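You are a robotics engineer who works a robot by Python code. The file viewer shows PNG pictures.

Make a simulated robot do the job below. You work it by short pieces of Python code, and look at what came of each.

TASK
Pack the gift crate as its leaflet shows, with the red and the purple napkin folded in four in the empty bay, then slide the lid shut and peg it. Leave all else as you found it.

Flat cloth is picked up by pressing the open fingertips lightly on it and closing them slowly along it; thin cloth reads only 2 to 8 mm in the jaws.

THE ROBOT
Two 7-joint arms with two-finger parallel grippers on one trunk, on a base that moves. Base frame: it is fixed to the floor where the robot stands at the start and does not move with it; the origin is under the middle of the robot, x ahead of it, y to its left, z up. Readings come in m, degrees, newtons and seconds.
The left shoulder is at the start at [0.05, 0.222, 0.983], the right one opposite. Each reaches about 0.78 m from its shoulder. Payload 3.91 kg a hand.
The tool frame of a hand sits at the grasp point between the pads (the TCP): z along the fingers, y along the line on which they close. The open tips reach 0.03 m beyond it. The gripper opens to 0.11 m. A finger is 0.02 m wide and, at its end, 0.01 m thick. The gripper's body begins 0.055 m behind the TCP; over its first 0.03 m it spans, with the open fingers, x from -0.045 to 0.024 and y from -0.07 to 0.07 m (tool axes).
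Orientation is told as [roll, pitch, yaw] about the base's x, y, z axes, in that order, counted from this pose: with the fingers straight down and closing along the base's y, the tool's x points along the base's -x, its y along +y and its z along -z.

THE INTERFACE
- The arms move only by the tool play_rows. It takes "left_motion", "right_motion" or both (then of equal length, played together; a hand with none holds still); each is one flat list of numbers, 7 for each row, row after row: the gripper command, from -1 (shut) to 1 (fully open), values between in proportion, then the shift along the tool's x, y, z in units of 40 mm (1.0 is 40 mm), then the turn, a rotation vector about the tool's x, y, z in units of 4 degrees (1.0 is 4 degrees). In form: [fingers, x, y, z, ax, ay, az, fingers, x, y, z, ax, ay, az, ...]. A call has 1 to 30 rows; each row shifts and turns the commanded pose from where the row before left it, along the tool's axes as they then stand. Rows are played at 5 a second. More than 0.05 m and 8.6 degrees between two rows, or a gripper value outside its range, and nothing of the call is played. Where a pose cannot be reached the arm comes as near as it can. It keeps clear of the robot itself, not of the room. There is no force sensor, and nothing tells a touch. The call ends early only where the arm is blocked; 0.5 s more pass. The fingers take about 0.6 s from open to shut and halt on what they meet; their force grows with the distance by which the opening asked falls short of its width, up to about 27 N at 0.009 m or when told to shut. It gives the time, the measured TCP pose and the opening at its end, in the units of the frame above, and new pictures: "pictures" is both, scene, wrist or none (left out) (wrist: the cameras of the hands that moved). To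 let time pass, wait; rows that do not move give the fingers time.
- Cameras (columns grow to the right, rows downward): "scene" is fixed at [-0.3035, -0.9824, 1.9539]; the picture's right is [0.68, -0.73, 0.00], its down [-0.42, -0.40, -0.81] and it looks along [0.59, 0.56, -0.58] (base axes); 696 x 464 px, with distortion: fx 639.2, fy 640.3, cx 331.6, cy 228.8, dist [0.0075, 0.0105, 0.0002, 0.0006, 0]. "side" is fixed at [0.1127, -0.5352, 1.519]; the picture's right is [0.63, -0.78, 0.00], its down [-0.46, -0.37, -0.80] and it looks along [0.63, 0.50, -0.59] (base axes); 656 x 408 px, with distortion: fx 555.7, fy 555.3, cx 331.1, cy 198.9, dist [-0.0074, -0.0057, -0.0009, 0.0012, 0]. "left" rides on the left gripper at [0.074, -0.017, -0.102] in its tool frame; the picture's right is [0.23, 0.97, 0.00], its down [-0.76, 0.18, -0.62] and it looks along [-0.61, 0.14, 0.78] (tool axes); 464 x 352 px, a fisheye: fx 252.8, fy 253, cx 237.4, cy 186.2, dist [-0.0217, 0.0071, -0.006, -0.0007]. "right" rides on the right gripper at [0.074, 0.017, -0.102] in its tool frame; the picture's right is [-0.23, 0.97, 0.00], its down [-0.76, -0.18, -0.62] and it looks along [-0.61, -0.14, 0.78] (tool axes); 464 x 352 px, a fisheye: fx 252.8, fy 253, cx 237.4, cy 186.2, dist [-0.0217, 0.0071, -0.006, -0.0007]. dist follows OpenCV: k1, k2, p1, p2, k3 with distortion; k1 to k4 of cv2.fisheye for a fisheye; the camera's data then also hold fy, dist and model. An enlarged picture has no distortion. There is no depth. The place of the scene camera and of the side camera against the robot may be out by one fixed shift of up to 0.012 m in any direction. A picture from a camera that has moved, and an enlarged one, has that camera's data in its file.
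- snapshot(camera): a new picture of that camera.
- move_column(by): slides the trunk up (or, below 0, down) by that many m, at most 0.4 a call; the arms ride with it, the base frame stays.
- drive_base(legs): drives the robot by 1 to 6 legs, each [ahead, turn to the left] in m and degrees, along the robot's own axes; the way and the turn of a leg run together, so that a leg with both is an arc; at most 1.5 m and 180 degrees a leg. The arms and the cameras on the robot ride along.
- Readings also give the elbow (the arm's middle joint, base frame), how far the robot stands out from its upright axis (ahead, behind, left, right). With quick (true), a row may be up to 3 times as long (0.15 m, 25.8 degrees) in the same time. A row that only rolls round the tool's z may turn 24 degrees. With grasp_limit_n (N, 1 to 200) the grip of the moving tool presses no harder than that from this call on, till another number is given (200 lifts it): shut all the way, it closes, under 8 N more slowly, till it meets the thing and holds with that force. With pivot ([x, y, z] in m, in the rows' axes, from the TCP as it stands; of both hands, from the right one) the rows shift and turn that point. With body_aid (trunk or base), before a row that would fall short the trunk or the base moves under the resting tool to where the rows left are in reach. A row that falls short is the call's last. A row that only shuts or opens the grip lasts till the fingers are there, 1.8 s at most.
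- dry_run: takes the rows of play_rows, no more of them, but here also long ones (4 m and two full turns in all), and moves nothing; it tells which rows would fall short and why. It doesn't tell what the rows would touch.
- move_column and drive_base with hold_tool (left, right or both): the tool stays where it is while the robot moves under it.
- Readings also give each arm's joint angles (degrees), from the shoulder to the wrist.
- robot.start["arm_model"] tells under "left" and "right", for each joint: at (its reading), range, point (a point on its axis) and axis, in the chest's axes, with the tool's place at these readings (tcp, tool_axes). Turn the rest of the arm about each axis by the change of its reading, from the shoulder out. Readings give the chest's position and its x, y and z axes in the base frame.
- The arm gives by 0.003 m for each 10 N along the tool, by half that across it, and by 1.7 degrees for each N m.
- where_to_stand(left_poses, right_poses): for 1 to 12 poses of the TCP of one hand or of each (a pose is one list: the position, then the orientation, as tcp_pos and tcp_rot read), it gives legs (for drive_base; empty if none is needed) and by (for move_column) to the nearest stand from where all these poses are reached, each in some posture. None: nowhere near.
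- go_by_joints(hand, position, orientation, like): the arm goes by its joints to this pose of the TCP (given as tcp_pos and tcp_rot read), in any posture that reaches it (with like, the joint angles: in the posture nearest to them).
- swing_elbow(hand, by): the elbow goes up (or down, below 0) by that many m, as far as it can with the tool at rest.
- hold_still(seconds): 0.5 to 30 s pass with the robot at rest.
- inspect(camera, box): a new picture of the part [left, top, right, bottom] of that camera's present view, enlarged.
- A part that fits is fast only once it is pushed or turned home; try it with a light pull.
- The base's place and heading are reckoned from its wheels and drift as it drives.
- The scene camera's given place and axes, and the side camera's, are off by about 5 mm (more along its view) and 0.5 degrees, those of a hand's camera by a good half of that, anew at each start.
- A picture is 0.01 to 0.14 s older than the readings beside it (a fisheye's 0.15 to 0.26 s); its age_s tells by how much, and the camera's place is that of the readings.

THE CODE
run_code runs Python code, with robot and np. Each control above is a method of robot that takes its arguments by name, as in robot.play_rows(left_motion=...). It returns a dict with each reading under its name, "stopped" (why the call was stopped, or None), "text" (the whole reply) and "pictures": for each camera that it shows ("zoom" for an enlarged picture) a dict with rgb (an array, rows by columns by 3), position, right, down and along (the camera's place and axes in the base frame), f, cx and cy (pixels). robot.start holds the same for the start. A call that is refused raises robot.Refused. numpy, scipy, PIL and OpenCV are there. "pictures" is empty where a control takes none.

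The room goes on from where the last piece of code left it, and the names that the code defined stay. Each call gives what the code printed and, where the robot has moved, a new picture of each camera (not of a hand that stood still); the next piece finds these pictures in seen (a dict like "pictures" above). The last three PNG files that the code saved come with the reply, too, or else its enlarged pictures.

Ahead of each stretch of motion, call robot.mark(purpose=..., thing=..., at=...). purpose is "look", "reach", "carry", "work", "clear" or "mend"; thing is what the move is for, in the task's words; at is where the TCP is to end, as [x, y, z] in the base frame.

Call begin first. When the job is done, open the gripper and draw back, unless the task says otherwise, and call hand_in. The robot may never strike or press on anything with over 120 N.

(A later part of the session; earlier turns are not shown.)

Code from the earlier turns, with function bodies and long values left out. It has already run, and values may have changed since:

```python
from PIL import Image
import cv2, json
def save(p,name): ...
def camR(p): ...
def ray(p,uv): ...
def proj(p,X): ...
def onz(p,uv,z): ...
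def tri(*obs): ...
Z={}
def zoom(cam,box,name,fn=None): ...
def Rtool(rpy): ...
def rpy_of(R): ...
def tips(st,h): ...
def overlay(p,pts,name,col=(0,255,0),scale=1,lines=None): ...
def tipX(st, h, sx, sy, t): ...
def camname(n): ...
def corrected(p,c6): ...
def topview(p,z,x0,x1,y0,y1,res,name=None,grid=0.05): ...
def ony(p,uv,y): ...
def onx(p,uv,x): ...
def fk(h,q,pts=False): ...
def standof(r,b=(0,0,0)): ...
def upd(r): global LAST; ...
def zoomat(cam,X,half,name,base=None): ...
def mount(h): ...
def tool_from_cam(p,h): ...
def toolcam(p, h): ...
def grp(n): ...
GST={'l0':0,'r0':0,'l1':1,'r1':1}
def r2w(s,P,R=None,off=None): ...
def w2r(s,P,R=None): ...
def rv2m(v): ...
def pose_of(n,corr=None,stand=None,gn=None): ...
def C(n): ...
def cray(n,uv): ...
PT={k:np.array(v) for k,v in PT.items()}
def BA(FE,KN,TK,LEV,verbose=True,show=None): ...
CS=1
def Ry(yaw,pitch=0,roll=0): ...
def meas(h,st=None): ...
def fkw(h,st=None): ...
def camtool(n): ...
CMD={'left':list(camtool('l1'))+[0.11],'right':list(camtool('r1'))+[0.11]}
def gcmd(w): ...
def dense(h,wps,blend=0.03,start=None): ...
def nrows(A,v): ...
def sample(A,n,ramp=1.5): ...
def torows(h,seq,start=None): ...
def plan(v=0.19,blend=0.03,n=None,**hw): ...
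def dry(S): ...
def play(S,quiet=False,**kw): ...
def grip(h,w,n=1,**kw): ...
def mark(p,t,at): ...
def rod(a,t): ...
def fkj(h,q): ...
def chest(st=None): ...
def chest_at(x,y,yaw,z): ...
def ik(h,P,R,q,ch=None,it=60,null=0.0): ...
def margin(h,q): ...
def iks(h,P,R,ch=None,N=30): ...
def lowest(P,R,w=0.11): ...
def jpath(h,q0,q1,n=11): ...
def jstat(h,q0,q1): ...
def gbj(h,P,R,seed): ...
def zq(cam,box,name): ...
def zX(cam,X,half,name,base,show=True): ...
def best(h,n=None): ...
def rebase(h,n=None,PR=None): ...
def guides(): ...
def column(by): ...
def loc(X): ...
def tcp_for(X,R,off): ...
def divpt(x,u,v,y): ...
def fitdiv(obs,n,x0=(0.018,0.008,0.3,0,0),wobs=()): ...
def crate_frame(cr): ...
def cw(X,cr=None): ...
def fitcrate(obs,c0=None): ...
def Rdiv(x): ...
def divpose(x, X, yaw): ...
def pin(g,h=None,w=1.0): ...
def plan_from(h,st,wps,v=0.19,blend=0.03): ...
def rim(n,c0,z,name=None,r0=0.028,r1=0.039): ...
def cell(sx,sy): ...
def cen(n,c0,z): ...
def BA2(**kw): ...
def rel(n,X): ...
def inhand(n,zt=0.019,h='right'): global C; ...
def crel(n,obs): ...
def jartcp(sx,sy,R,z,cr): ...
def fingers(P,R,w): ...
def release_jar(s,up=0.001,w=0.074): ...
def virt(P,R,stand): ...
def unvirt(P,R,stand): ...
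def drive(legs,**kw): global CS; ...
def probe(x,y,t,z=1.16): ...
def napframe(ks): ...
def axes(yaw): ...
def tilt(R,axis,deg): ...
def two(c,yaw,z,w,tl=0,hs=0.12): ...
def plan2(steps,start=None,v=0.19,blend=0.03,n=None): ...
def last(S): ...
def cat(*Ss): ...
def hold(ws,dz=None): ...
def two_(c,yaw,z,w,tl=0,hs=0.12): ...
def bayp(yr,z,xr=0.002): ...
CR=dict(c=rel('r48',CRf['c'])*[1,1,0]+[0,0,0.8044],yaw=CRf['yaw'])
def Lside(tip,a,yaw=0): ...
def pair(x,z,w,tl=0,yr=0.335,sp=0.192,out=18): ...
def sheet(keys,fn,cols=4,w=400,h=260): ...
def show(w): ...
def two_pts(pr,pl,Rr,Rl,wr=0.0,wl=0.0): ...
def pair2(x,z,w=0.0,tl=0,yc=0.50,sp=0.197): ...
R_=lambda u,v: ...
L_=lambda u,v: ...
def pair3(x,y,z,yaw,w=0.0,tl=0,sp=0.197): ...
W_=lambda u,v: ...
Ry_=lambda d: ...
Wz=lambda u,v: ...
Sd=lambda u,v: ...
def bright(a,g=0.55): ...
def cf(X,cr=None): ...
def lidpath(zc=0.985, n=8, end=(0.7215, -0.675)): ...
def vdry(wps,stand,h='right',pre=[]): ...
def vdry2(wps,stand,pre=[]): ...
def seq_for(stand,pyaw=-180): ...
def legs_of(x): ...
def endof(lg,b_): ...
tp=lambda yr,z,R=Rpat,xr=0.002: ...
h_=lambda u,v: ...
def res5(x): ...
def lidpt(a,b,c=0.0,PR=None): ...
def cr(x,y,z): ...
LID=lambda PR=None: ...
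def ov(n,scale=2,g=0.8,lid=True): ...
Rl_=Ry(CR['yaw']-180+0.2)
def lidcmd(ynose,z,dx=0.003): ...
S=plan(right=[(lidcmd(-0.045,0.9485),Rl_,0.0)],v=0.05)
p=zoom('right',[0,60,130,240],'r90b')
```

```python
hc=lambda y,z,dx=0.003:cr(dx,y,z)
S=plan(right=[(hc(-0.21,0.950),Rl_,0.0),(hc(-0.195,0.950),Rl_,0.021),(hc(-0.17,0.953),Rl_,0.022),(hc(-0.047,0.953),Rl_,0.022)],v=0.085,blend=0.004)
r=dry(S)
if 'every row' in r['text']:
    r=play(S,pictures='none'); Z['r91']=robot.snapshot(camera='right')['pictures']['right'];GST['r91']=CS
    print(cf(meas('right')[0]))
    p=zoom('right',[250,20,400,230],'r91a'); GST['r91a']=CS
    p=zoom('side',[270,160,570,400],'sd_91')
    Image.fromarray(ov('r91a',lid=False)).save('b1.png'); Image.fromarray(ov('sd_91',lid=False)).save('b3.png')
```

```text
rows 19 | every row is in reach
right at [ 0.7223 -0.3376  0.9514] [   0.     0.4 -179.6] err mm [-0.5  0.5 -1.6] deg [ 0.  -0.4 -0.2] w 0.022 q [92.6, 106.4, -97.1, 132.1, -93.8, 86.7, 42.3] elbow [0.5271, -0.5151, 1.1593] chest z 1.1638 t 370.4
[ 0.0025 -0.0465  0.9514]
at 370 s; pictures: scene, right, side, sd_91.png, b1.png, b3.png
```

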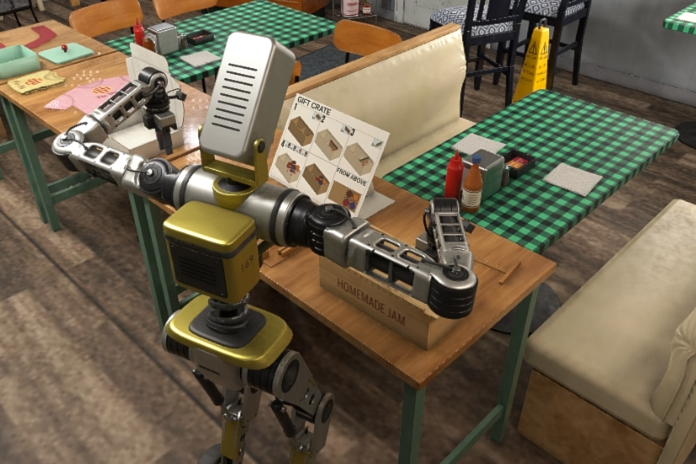

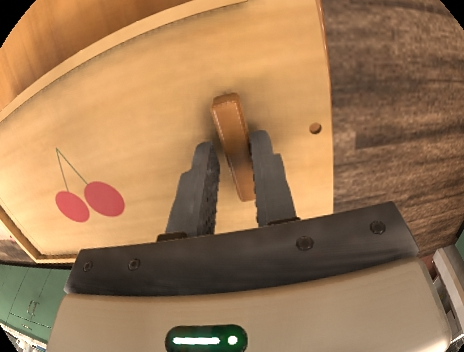

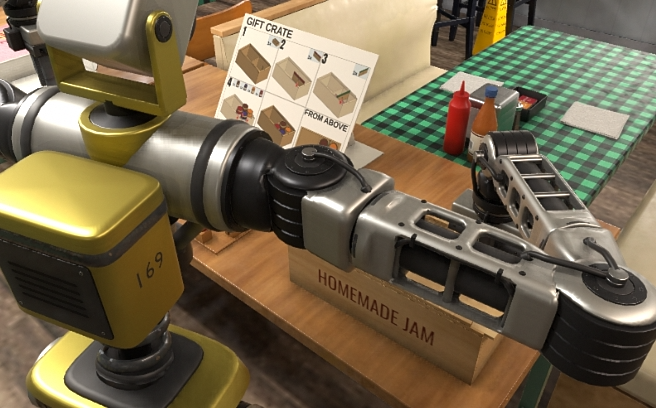

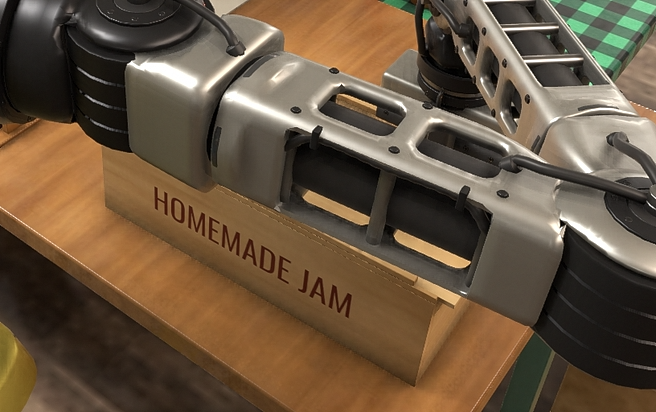

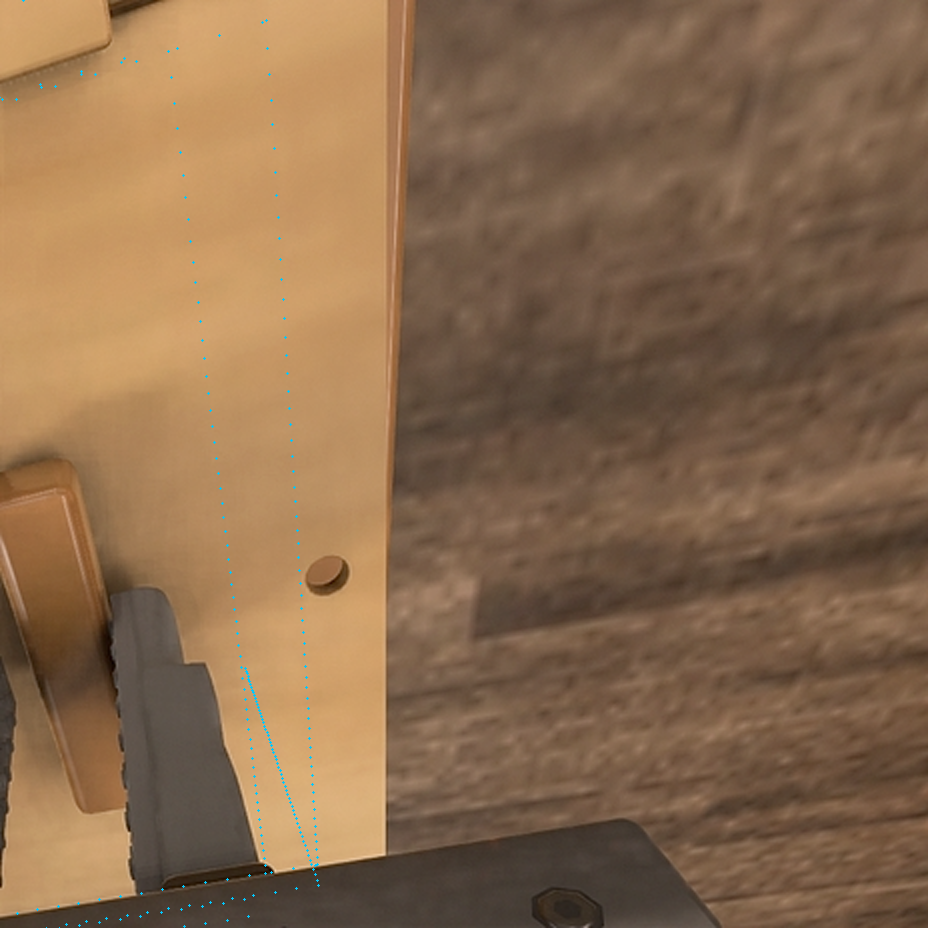

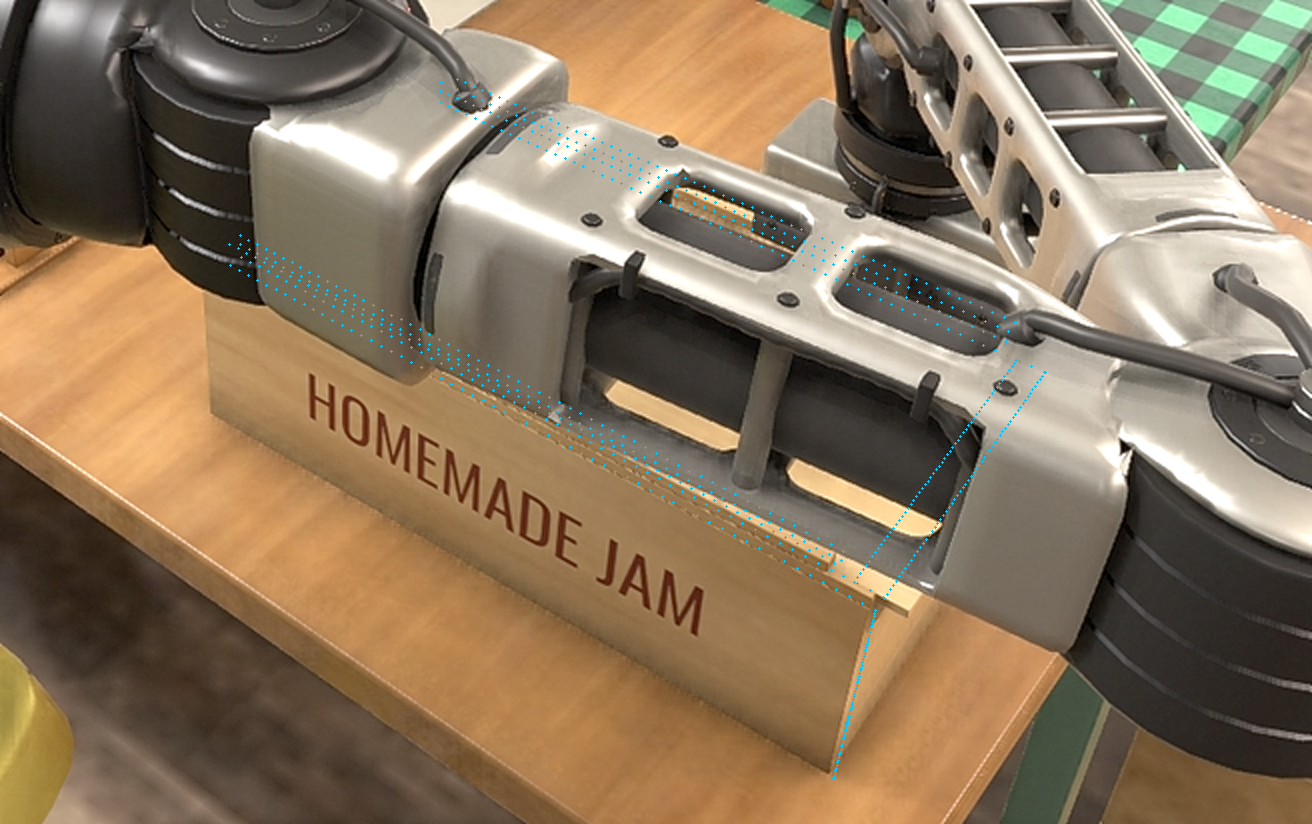

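```python
c=C('r91a')
hl=cf(onz(c,h_(327,575),0.9155)); le=cf(onz(c,h_(109,43),0.9233)); tl_=cf(onz(c,h_(387,400),0.9155)); print('lid hole',hl,'lip end',le,'tail',tl_)
p=zoom('right',[260,0,350,60],'r91b'); GST['r91b']=CS; a=cv2.resize(bright(p['rgb'],0.8),None,fx=2,fy=2,interpolation=cv2.INTER_CUBIC)
p=zoom('right',[0,205,70,275],'r91c'); GST['r91c']=CS; b=cv2.resize(bright(p['rgb'],0.8),None,fx=2,fy=2,interpolation=cv2.INTER_CUBIC)
Image.fromarray(np.hstack([a,b])).save('b1.png')
p=zoom('side',[465,305,515,350],'sd_91b'); Image.fromarray(cv2.resize(bright(p['rgb'],0.8),None,fx=2,fy=2,interpolation=cv2.INTER_CUBIC)).save('b2.png')
```

```text
lid hole [ 0.0022 -0.0984  0.9155] lip end [ 0.0853 -0.0724  0.9233] tail [ 0.0318 -0.1093  0.9155]
at 370 s; pictures: b1.png, sd_91b.png, b2.png
```

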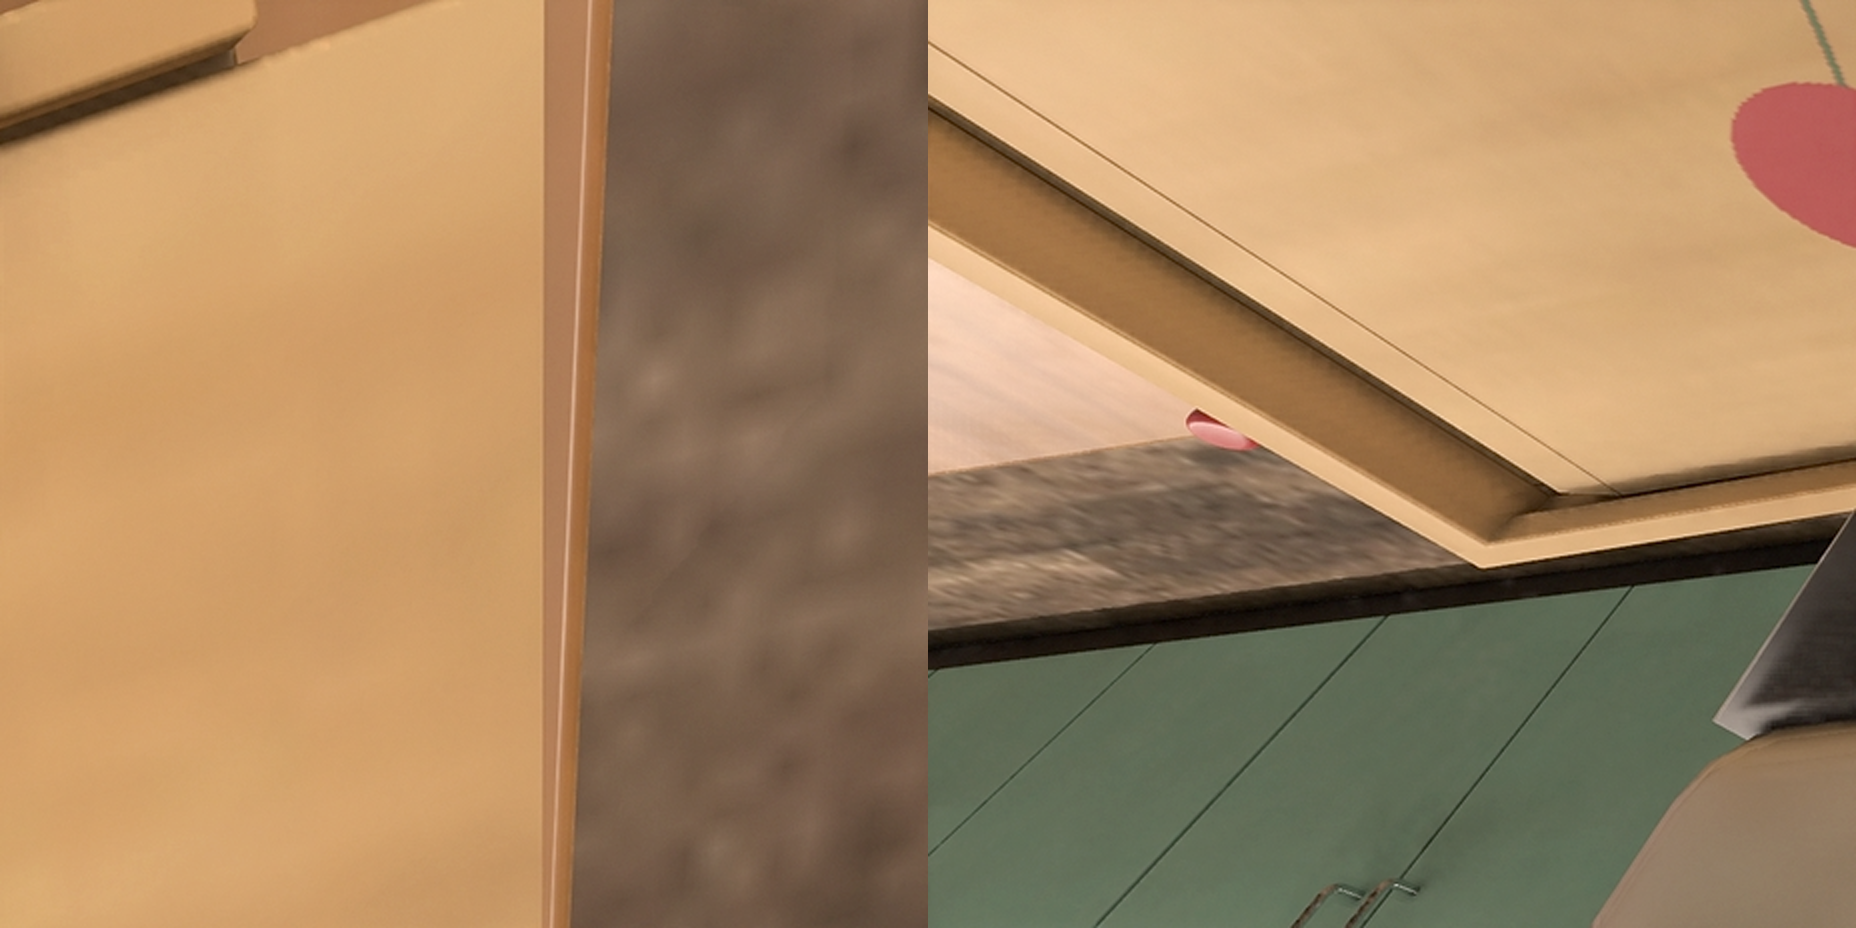

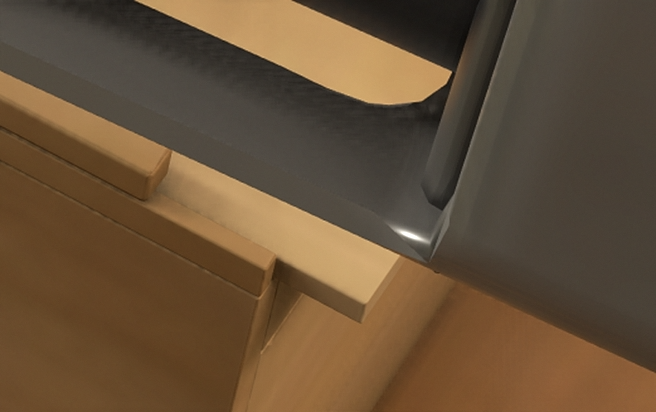

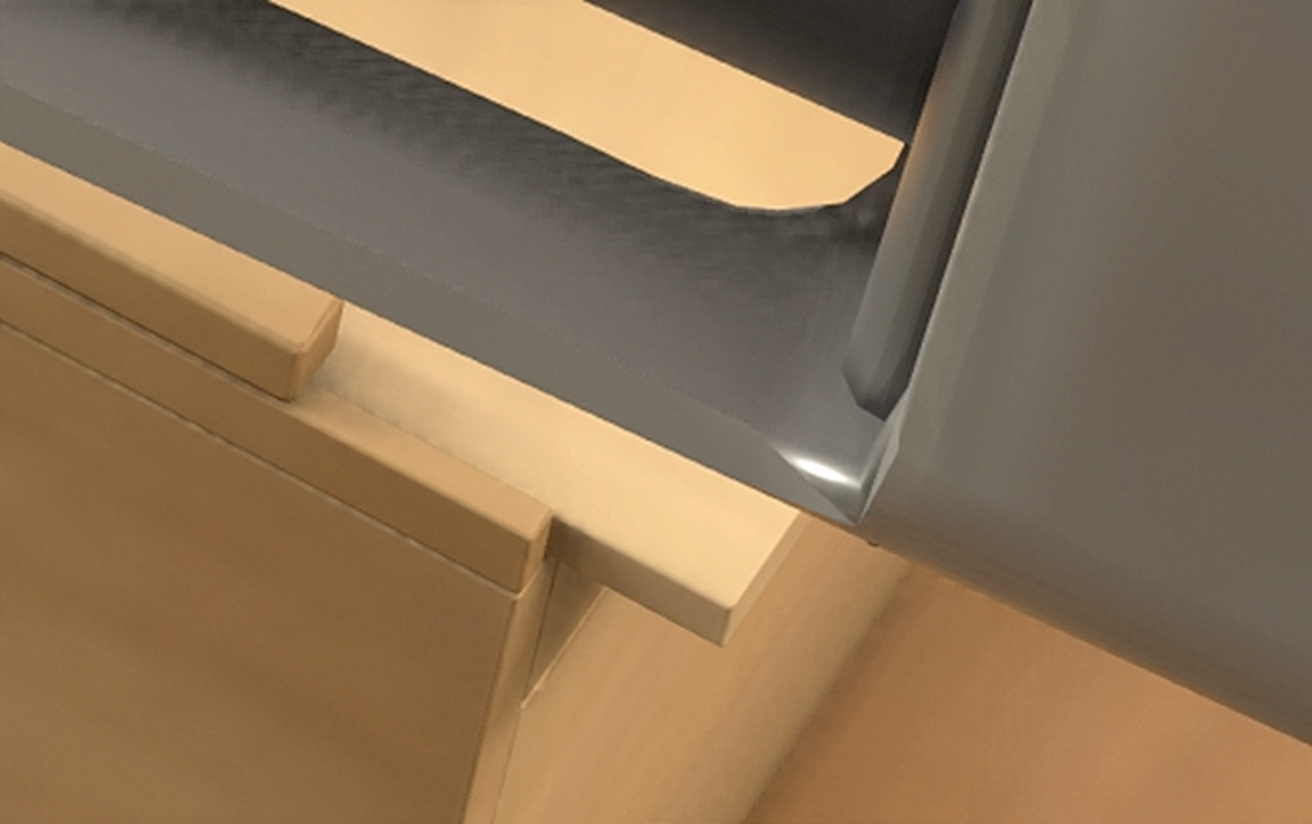

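```python
S=plan(right=[(hc(-0.0335,0.953),Rl_,0.022)],v=0.025)
r=play(S,pictures='none'); Z['r92']=robot.snapshot(camera='right')['pictures']['right'];GST['r92']=CS
print(cf(meas('right')[0]))
p=zoom('right',[250,20,400,230],'r92a'); GST['r92a']=CS
p=zoom('right',[293,106,337,150],'r92b'); GST['r92b']=CS; a=cv2.resize(bright(p['rgb'],0.6),None,fx=2,fy=2,interpolation=cv2.INTER_CUBIC)
p=zoom('right',[0,205,70,275],'r92c'); GST['r92c']=CS; b=cv2.resize(bright(p['rgb'],0.8),None,fx=2,fy=2,interpolation=cv2.INTER_CUBIC)
p=zoom('side',[465,305,515,350],'sd_92b')
Image.fromarray(ov('r92a',lid=False)).save('b3.png'); Image.fromarray(np.hstack([a,b])).save('b1.png'); Image.fromarray(cv2.resize(bright(p['rgb'],0.8),None,fx=2,fy=2,interpolation=cv2.INTER_CUBIC)).save('b2.png')
```

```text
right at [ 0.7232 -0.3253  0.9533] [   0.1    0.3 -179.8] err mm [ 0.5 -0.7  0.3] deg [-0.1 -0.3 -0.4] w 0.023 q [92.3, 104.3, -96.9, 133.2, -94.0, 86.7, 45.5] elbow [0.534, -0.5161, 1.1589] chest z 1.1646 t 371.5
[ 0.0035 -0.0342  0.9533]
at 372 s; pictures: scene, right, side, b3.png, b1.png, b2.png
```

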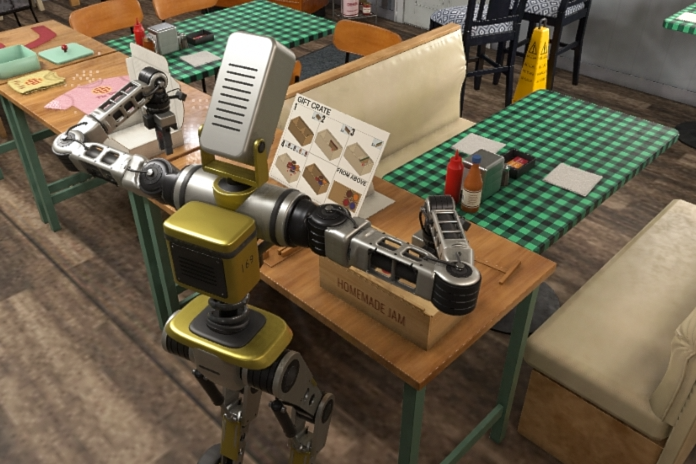

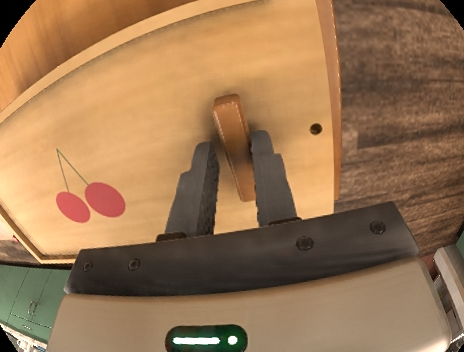

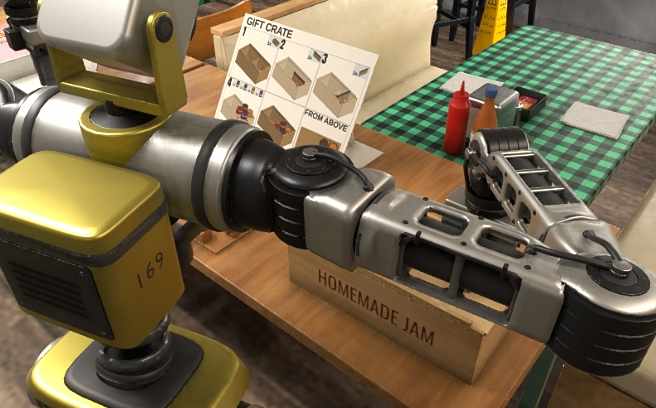

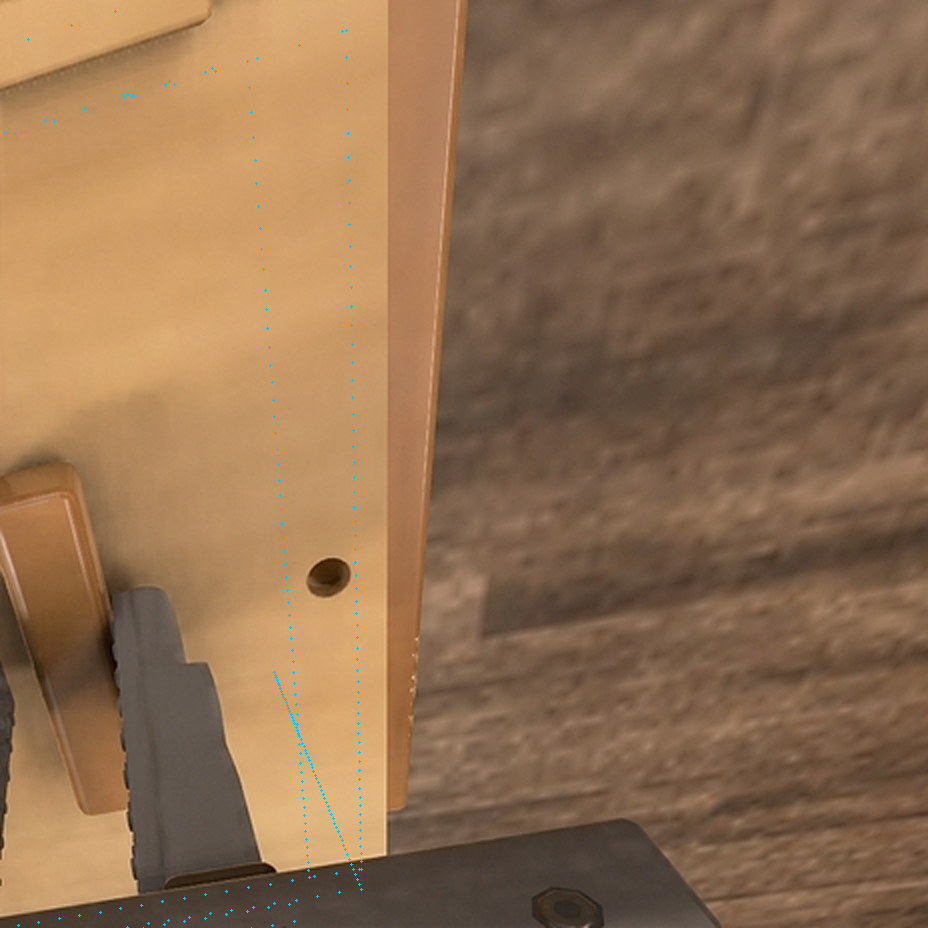

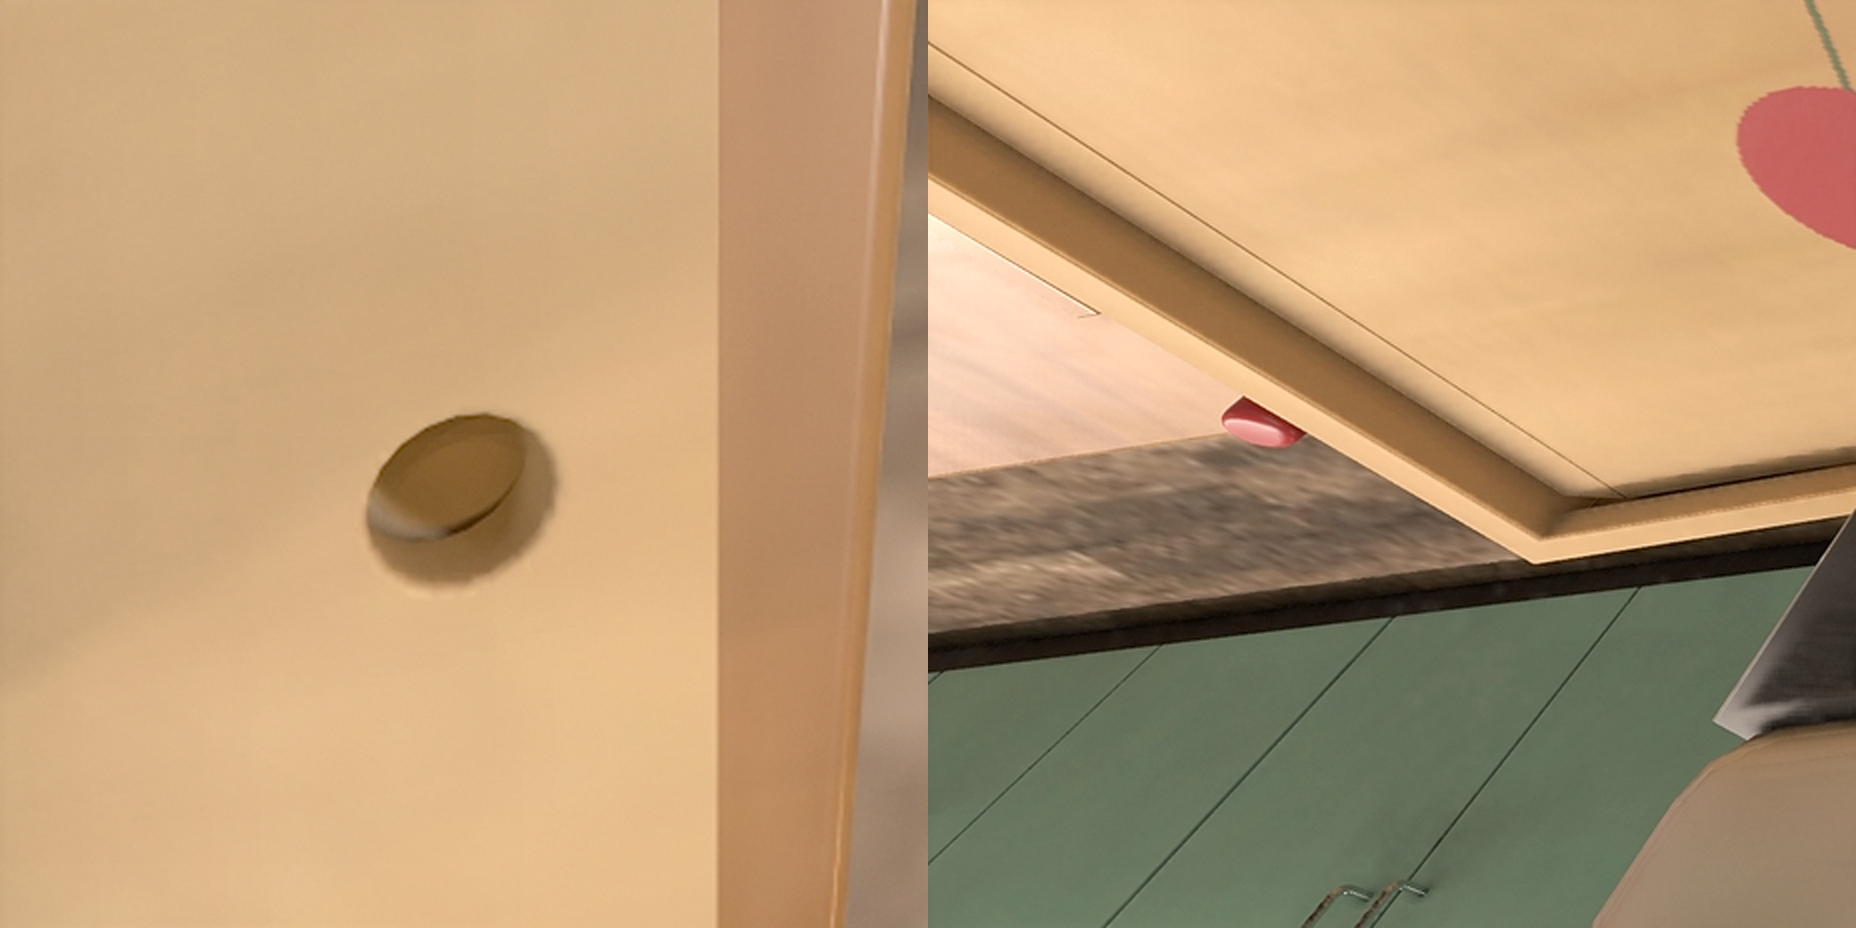

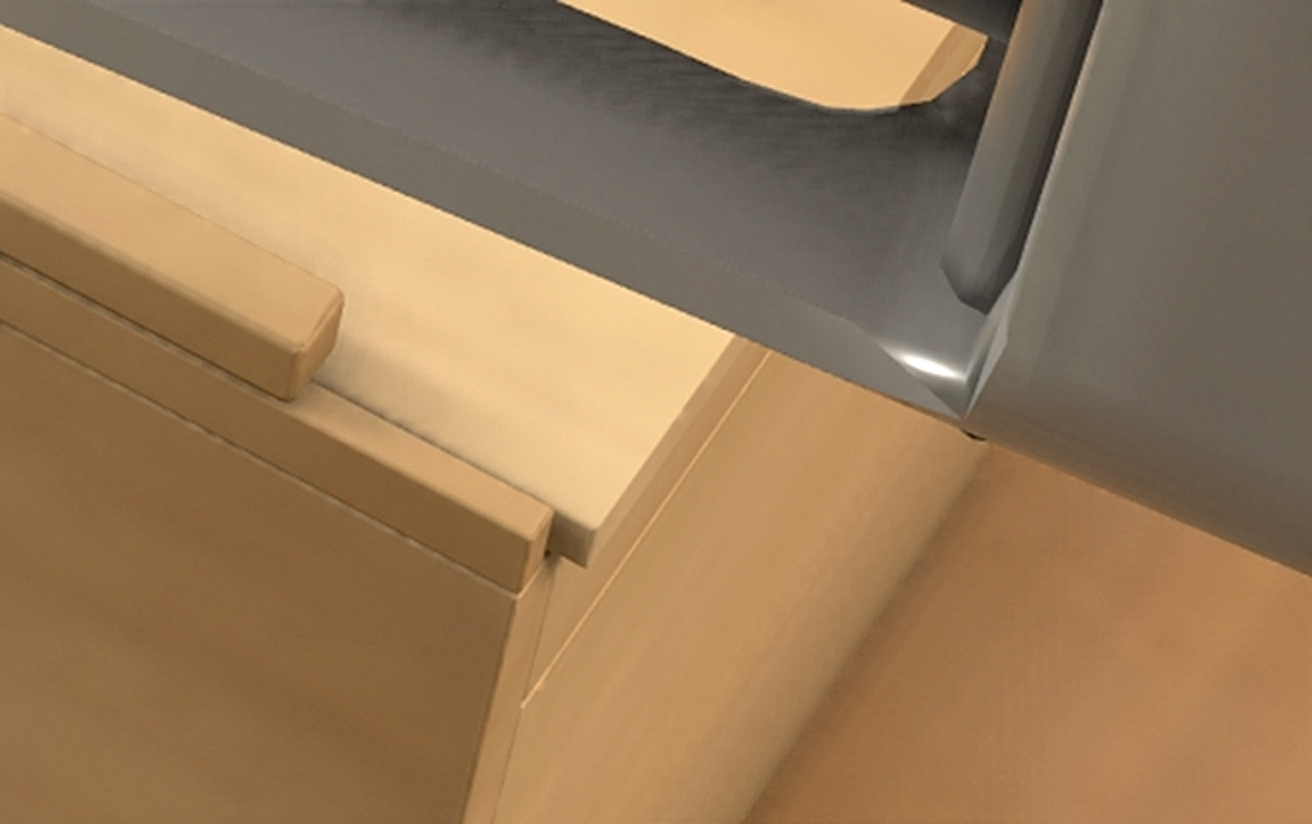

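```python
c=C('r92b'); HL=onz(c,h_(463,502),0.9155); print('lid hole',HL,cf(HL))
PEG=np.array([0.602,0.182])
S=plan(right=[(hc(-0.037,0.962),Rl_,0.028),(hc(-0.037,1.0),Rl_,0.03),(np.array([0.76,-0.15,1.02]),Ry(-180),0.032),(np.array([0.68,0.08,0.99]),Ry(-180),0.034),(np.r_[PEG+[0.008,-0.005],0.92],Ry(-180),0.034),(np.r_[PEG,0.895],Ry(-180),0.034)],v=0.2,blend=0.025)
r=dry(S)
if 'every row' in r['text']:
    mark('reach','peg',np.r_[PEG,0.86])
    r=play(S,pictures='none'); Z['r93']=robot.snapshot(camera='right')['pictures']['right'];GST['r93']=CS
    p=zoom('right',[180,60,290,170],'r93a'); GST['r93a']=CS
    p=zoom('side',[270,160,570,400],'sd_93')
    Image.fromarray(cv2.resize(bright(Z['r93a']['rgb'],0.8),None,fx=2,fy=2,interpolation=cv2.INTER_CUBIC)).save('b1.png')
```

```text
lid hole [ 0.7252 -0.379   0.9155] [ 0.0052 -0.0879  0.9155]
rows 18 | every row is in reach
right at [0.6047 0.1836 0.8955] [ -0.2   0.2 179.7] err mm [2.7 1.6 0.5] deg [ 0.2 -0.2 -0.3] w 0.0343 q [85.2, -9.6, -100.5, 93.5, -95.6, 80.6, 121.0] elbow [0.7649, -0.0728, 1.1347] chest z 1.1611 t 375.6
at 376 s; pictures: scene, right, side, r93a.png, sd_93.png, b1.png
```

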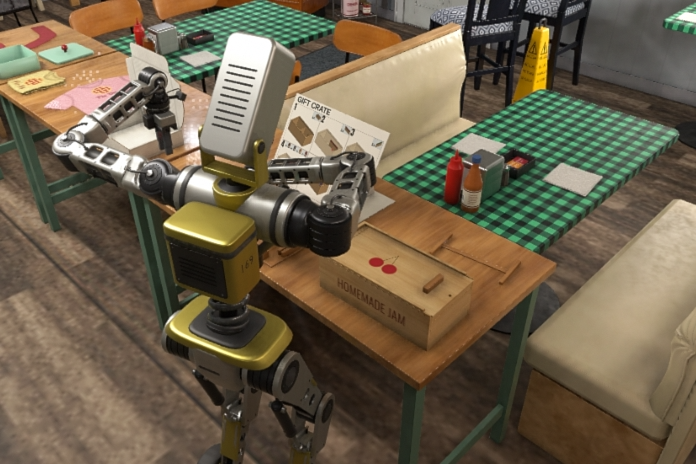

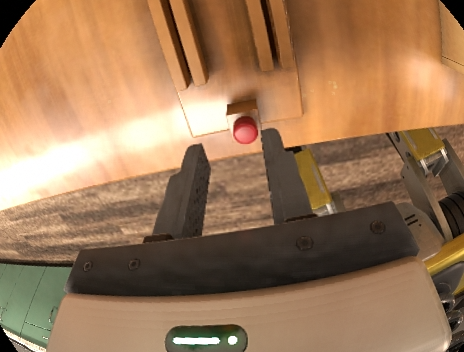

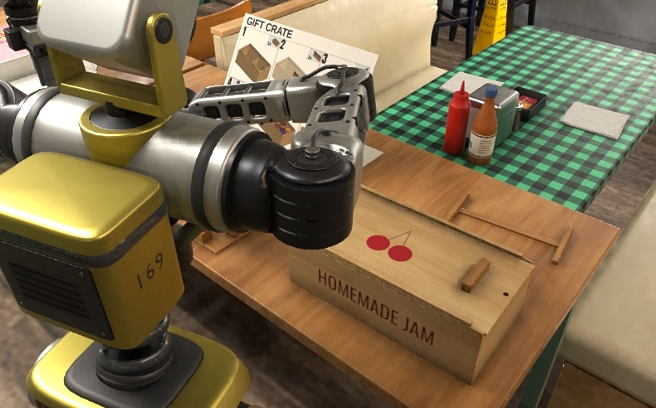

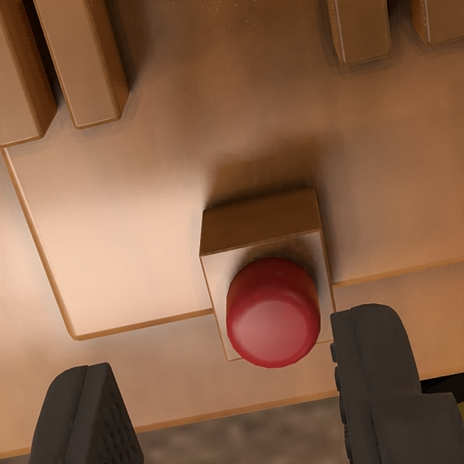

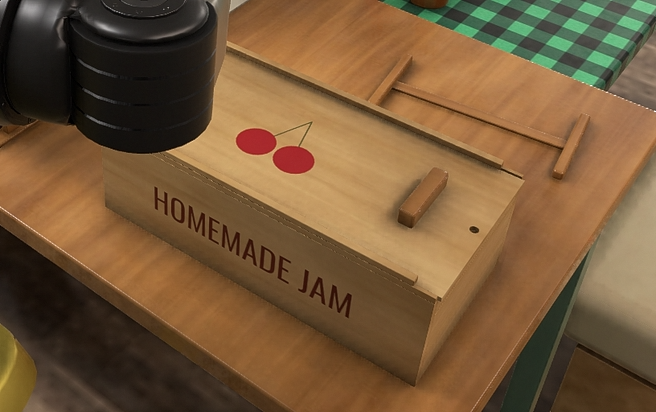

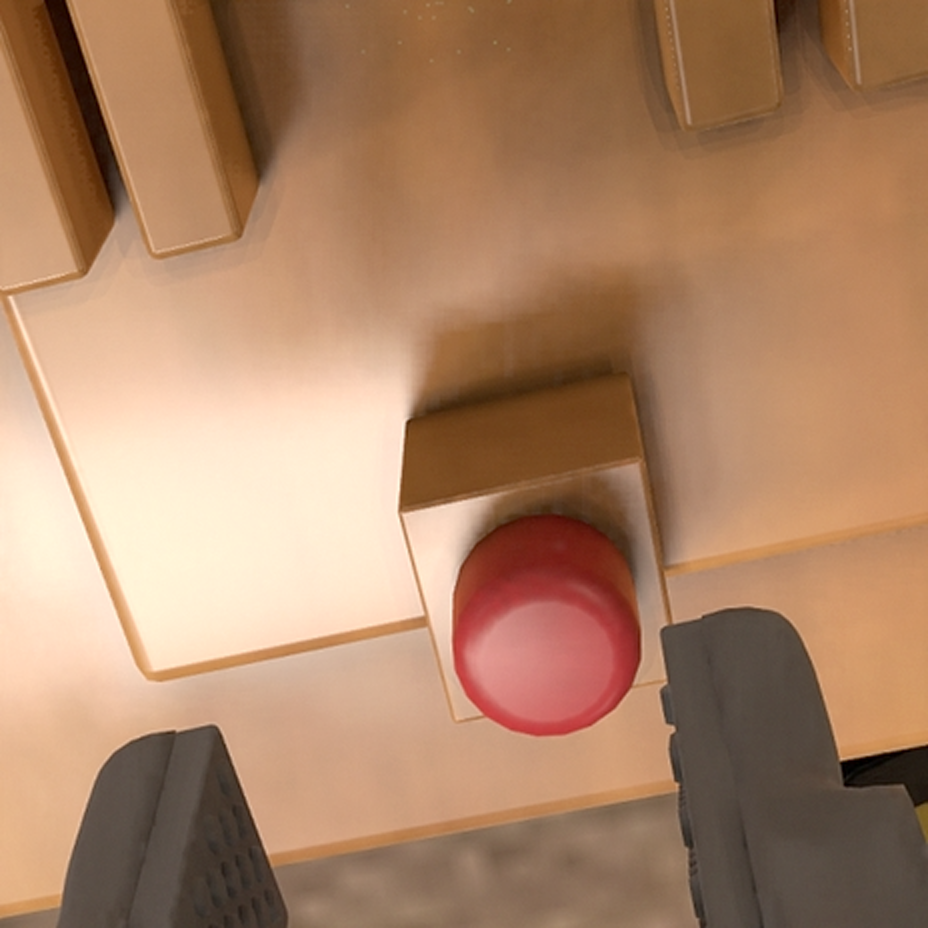

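```python
c=C('r93a')
print([ (k,PT[k]) for k in PT if 'peg' in k.lower() or 'rack' in k.lower() or 'blk' in k.lower()])
for zb in(0.799,0.802):
    b1=onz(c,h_(408,421),zb); b2=onz(c,h_(629,375),zb); t1=onx(c,h_(401,512),b1[0]); t2=onx(c,h_(641,459),b2[0]); zt=(t1[2]+t2[2])/2
    q=[onz(c,h_(*uv),zt) for uv in[(401,512),(641,459),(668,680),(456,721)]]; cen=np.mean(q,0)
    ht=onx(c,h_(546,655),cen[0]); print(zb,'top',round(zt,4),'size',np.round([q[0][0]-q[3][0],q[0][1]-q[1][1]],4),'centre',np.round(cen,4),'head top',np.round(ht,4),'dia',round(float(np.linalg.norm(onz(c,h_(453,655),ht[2]-0.002)-onz(c,h_(641,645),ht[2]-0.002))),4))
print('rel to TCP',cen-meas('right')[0],'cmd',CMD['right'][0])
p=zoom('side',[485,275,535,315],'sd_93b'); Image.fromarray(cv2.resize(bright(p['rgb'],0.6),None,fx=2,fy=2,interpolation=cv2.INTER_CUBIC)).save('b2.png')
n0=[k for k in Z if k.startswith('sd') and 'peg' in k]; print(n0)
c2=C('sd_n4'); u=proj(c2,np.array([[0.602,0.183,0.83]]))[0].astype(int); Image.fromarray(cv2.resize(c2['rgb'][max(0,u[1]-50):u[1]+60,u[0]-70:u[0]+70],None,fx=6,fy=6,interpolation=cv2.INTER_CUBIC)).save('b3.png'); print(u)
```

```text
[('rackNR', array([0.5871, 0.1313, 0.8038])), ('rackNL', array([0.5919, 0.2318, 0.8017])), ('pegtop', array([0.6022, 0.1832, 0.8403]))]
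0.799 top 0.8233 size [0.0234 0.0237] centre [0.5971 0.1776 0.8233] head top [0.5971 0.1775 0.8361] dia 0.0181
0.802 top 0.826 size [0.023  0.0234] centre [0.5983 0.1774 0.826 ] head top [0.5983 0.1773 0.8386] dia 0.0178
rel to TCP [-0.0064 -0.0062 -0.0695] cmd [0.602 0.182 0.895]
['sd_peg']
[447 332]
at 376 s; pictures: sd_93b.png, b2.png, b3.png
```

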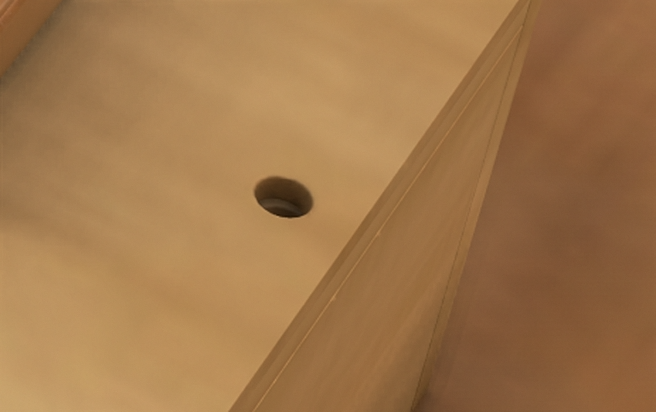

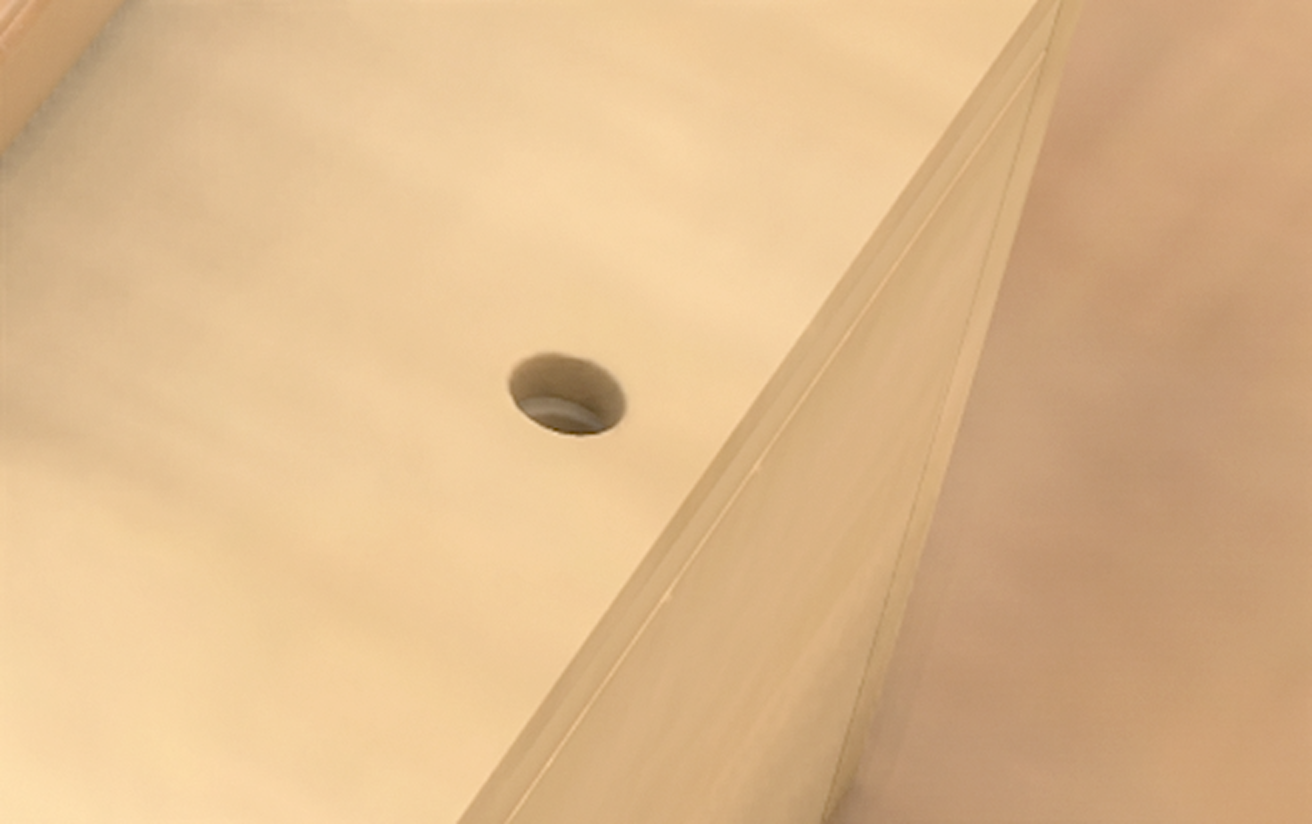

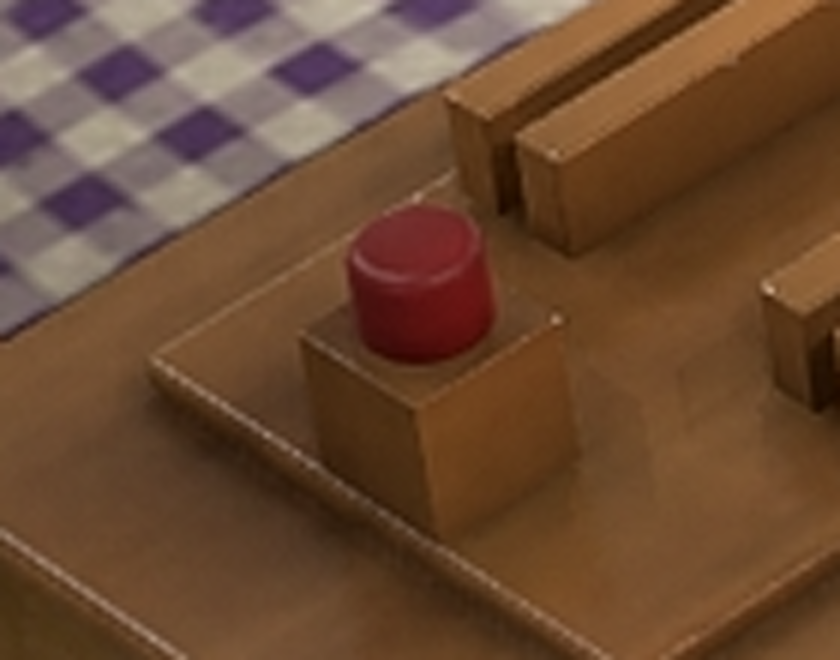

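```python
PEG=np.array([0.5965,0.1765]); Rq=Ry(-180)
S0=plan(right=[(np.r_[PEG,0.882],Rq,0.032),(np.r_[PEG,0.8618],Rq,0.03)],v=0.08,blend=0.006)
S0['right']+=[(np.r_[PEG,0.8618],Rq,w) for w in(0.022,0.014,0.0,0.0)]
r=dry(S0)
if 'every row' in r['text']:
    r=play(S0,pictures='none'); Z['r94']=robot.snapshot(camera='right')['pictures']['right'];GST['r94']=CS
    p=zoom('right',[185,90,285,190],'r94a'); GST['r94a']=CS
    Image.fromarray(cv2.resize(bright(Z['r94a']['rgb'],0.8),None,fx=2,fy=2,interpolation=cv2.INTER_CUBIC)).save('b1.png')
```

```text
rows 8 | every row is in reach
right at [0.5988 0.1773 0.8629] [ -0.2   0.1 179.7] err mm [2.3 0.8 1.1] deg [ 0.2 -0.1 -0.3] w 0.0165 q [82.0, -9.5, -104.3, 93.3, -99.0, 77.7, 121.8] elbow [0.7611, -0.0759, 1.1176] chest z 1.1611 t 378.0
at 378 s; pictures: scene, right, side, r94a.png, b1.png
```

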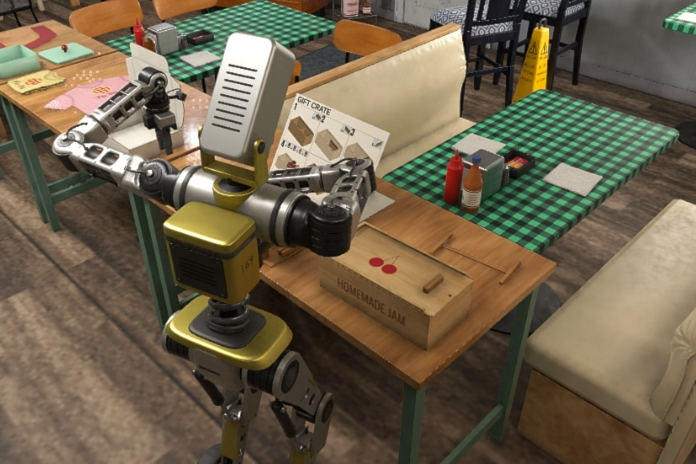

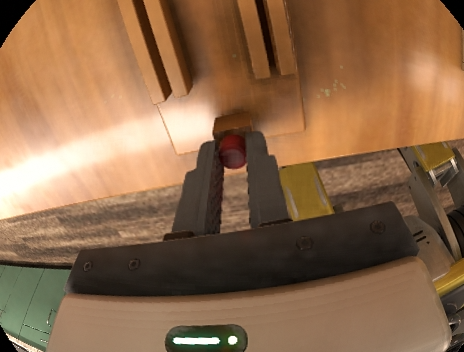

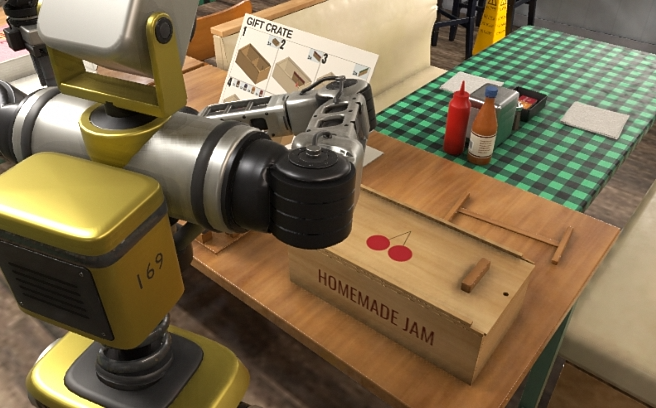

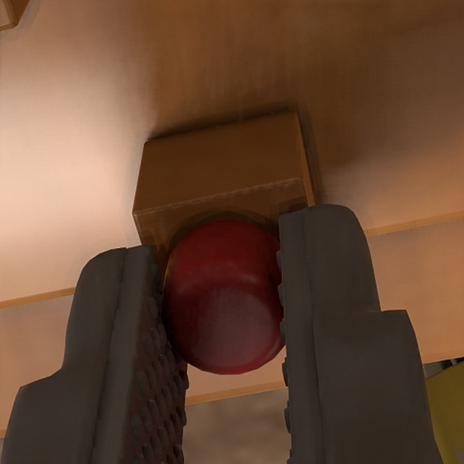

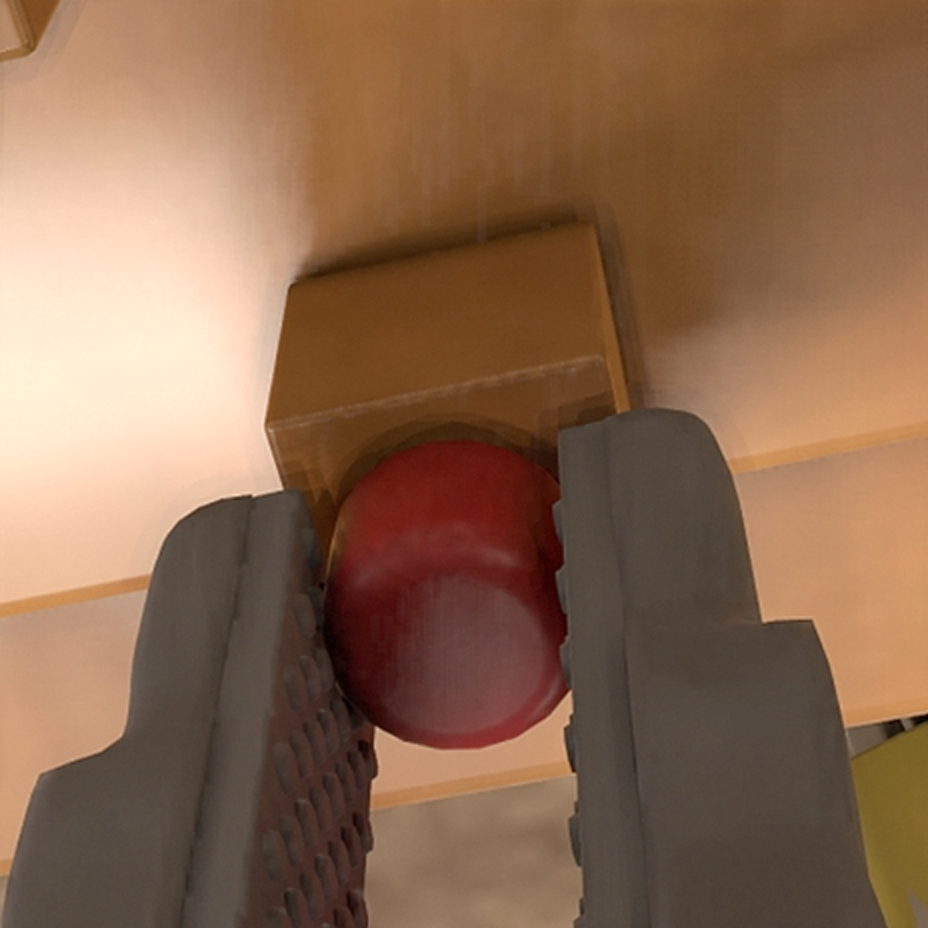

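```python
mark('carry','peg',[0.724,-0.379,0.95])
S=plan(right=[(np.r_[PEG,0.90],Rq,0.0)],v=0.06)
r=play(S,pictures='none'); Z['r95']=robot.snapshot(camera='right')['pictures']['right'];GST['r95']=CS
p=zoom('right',[185,70,285,170],'r95a'); GST['r95a']=CS
Image.fromarray(cv2.resize(bright(Z['r95a']['rgb'],0.8),None,fx=2,fy=2,interpolation=cv2.INTER_CUBIC)).save('b1.png')
```

```text
right at [0.5997 0.1769 0.8986] [ -0.2   0.2 179.7] err mm [ 3.2  0.4 -1.4] deg [ 0.2 -0.2 -0.3] w 0.0165 q [85.6, -8.9, -100.1, 95.5, -95.5, 81.1, 122.3] elbow [0.7684, -0.0791, 1.1372] chest z 1.1611 t 379.4
at 379 s; pictures: scene, right, side, r95a.png, b1.png
```

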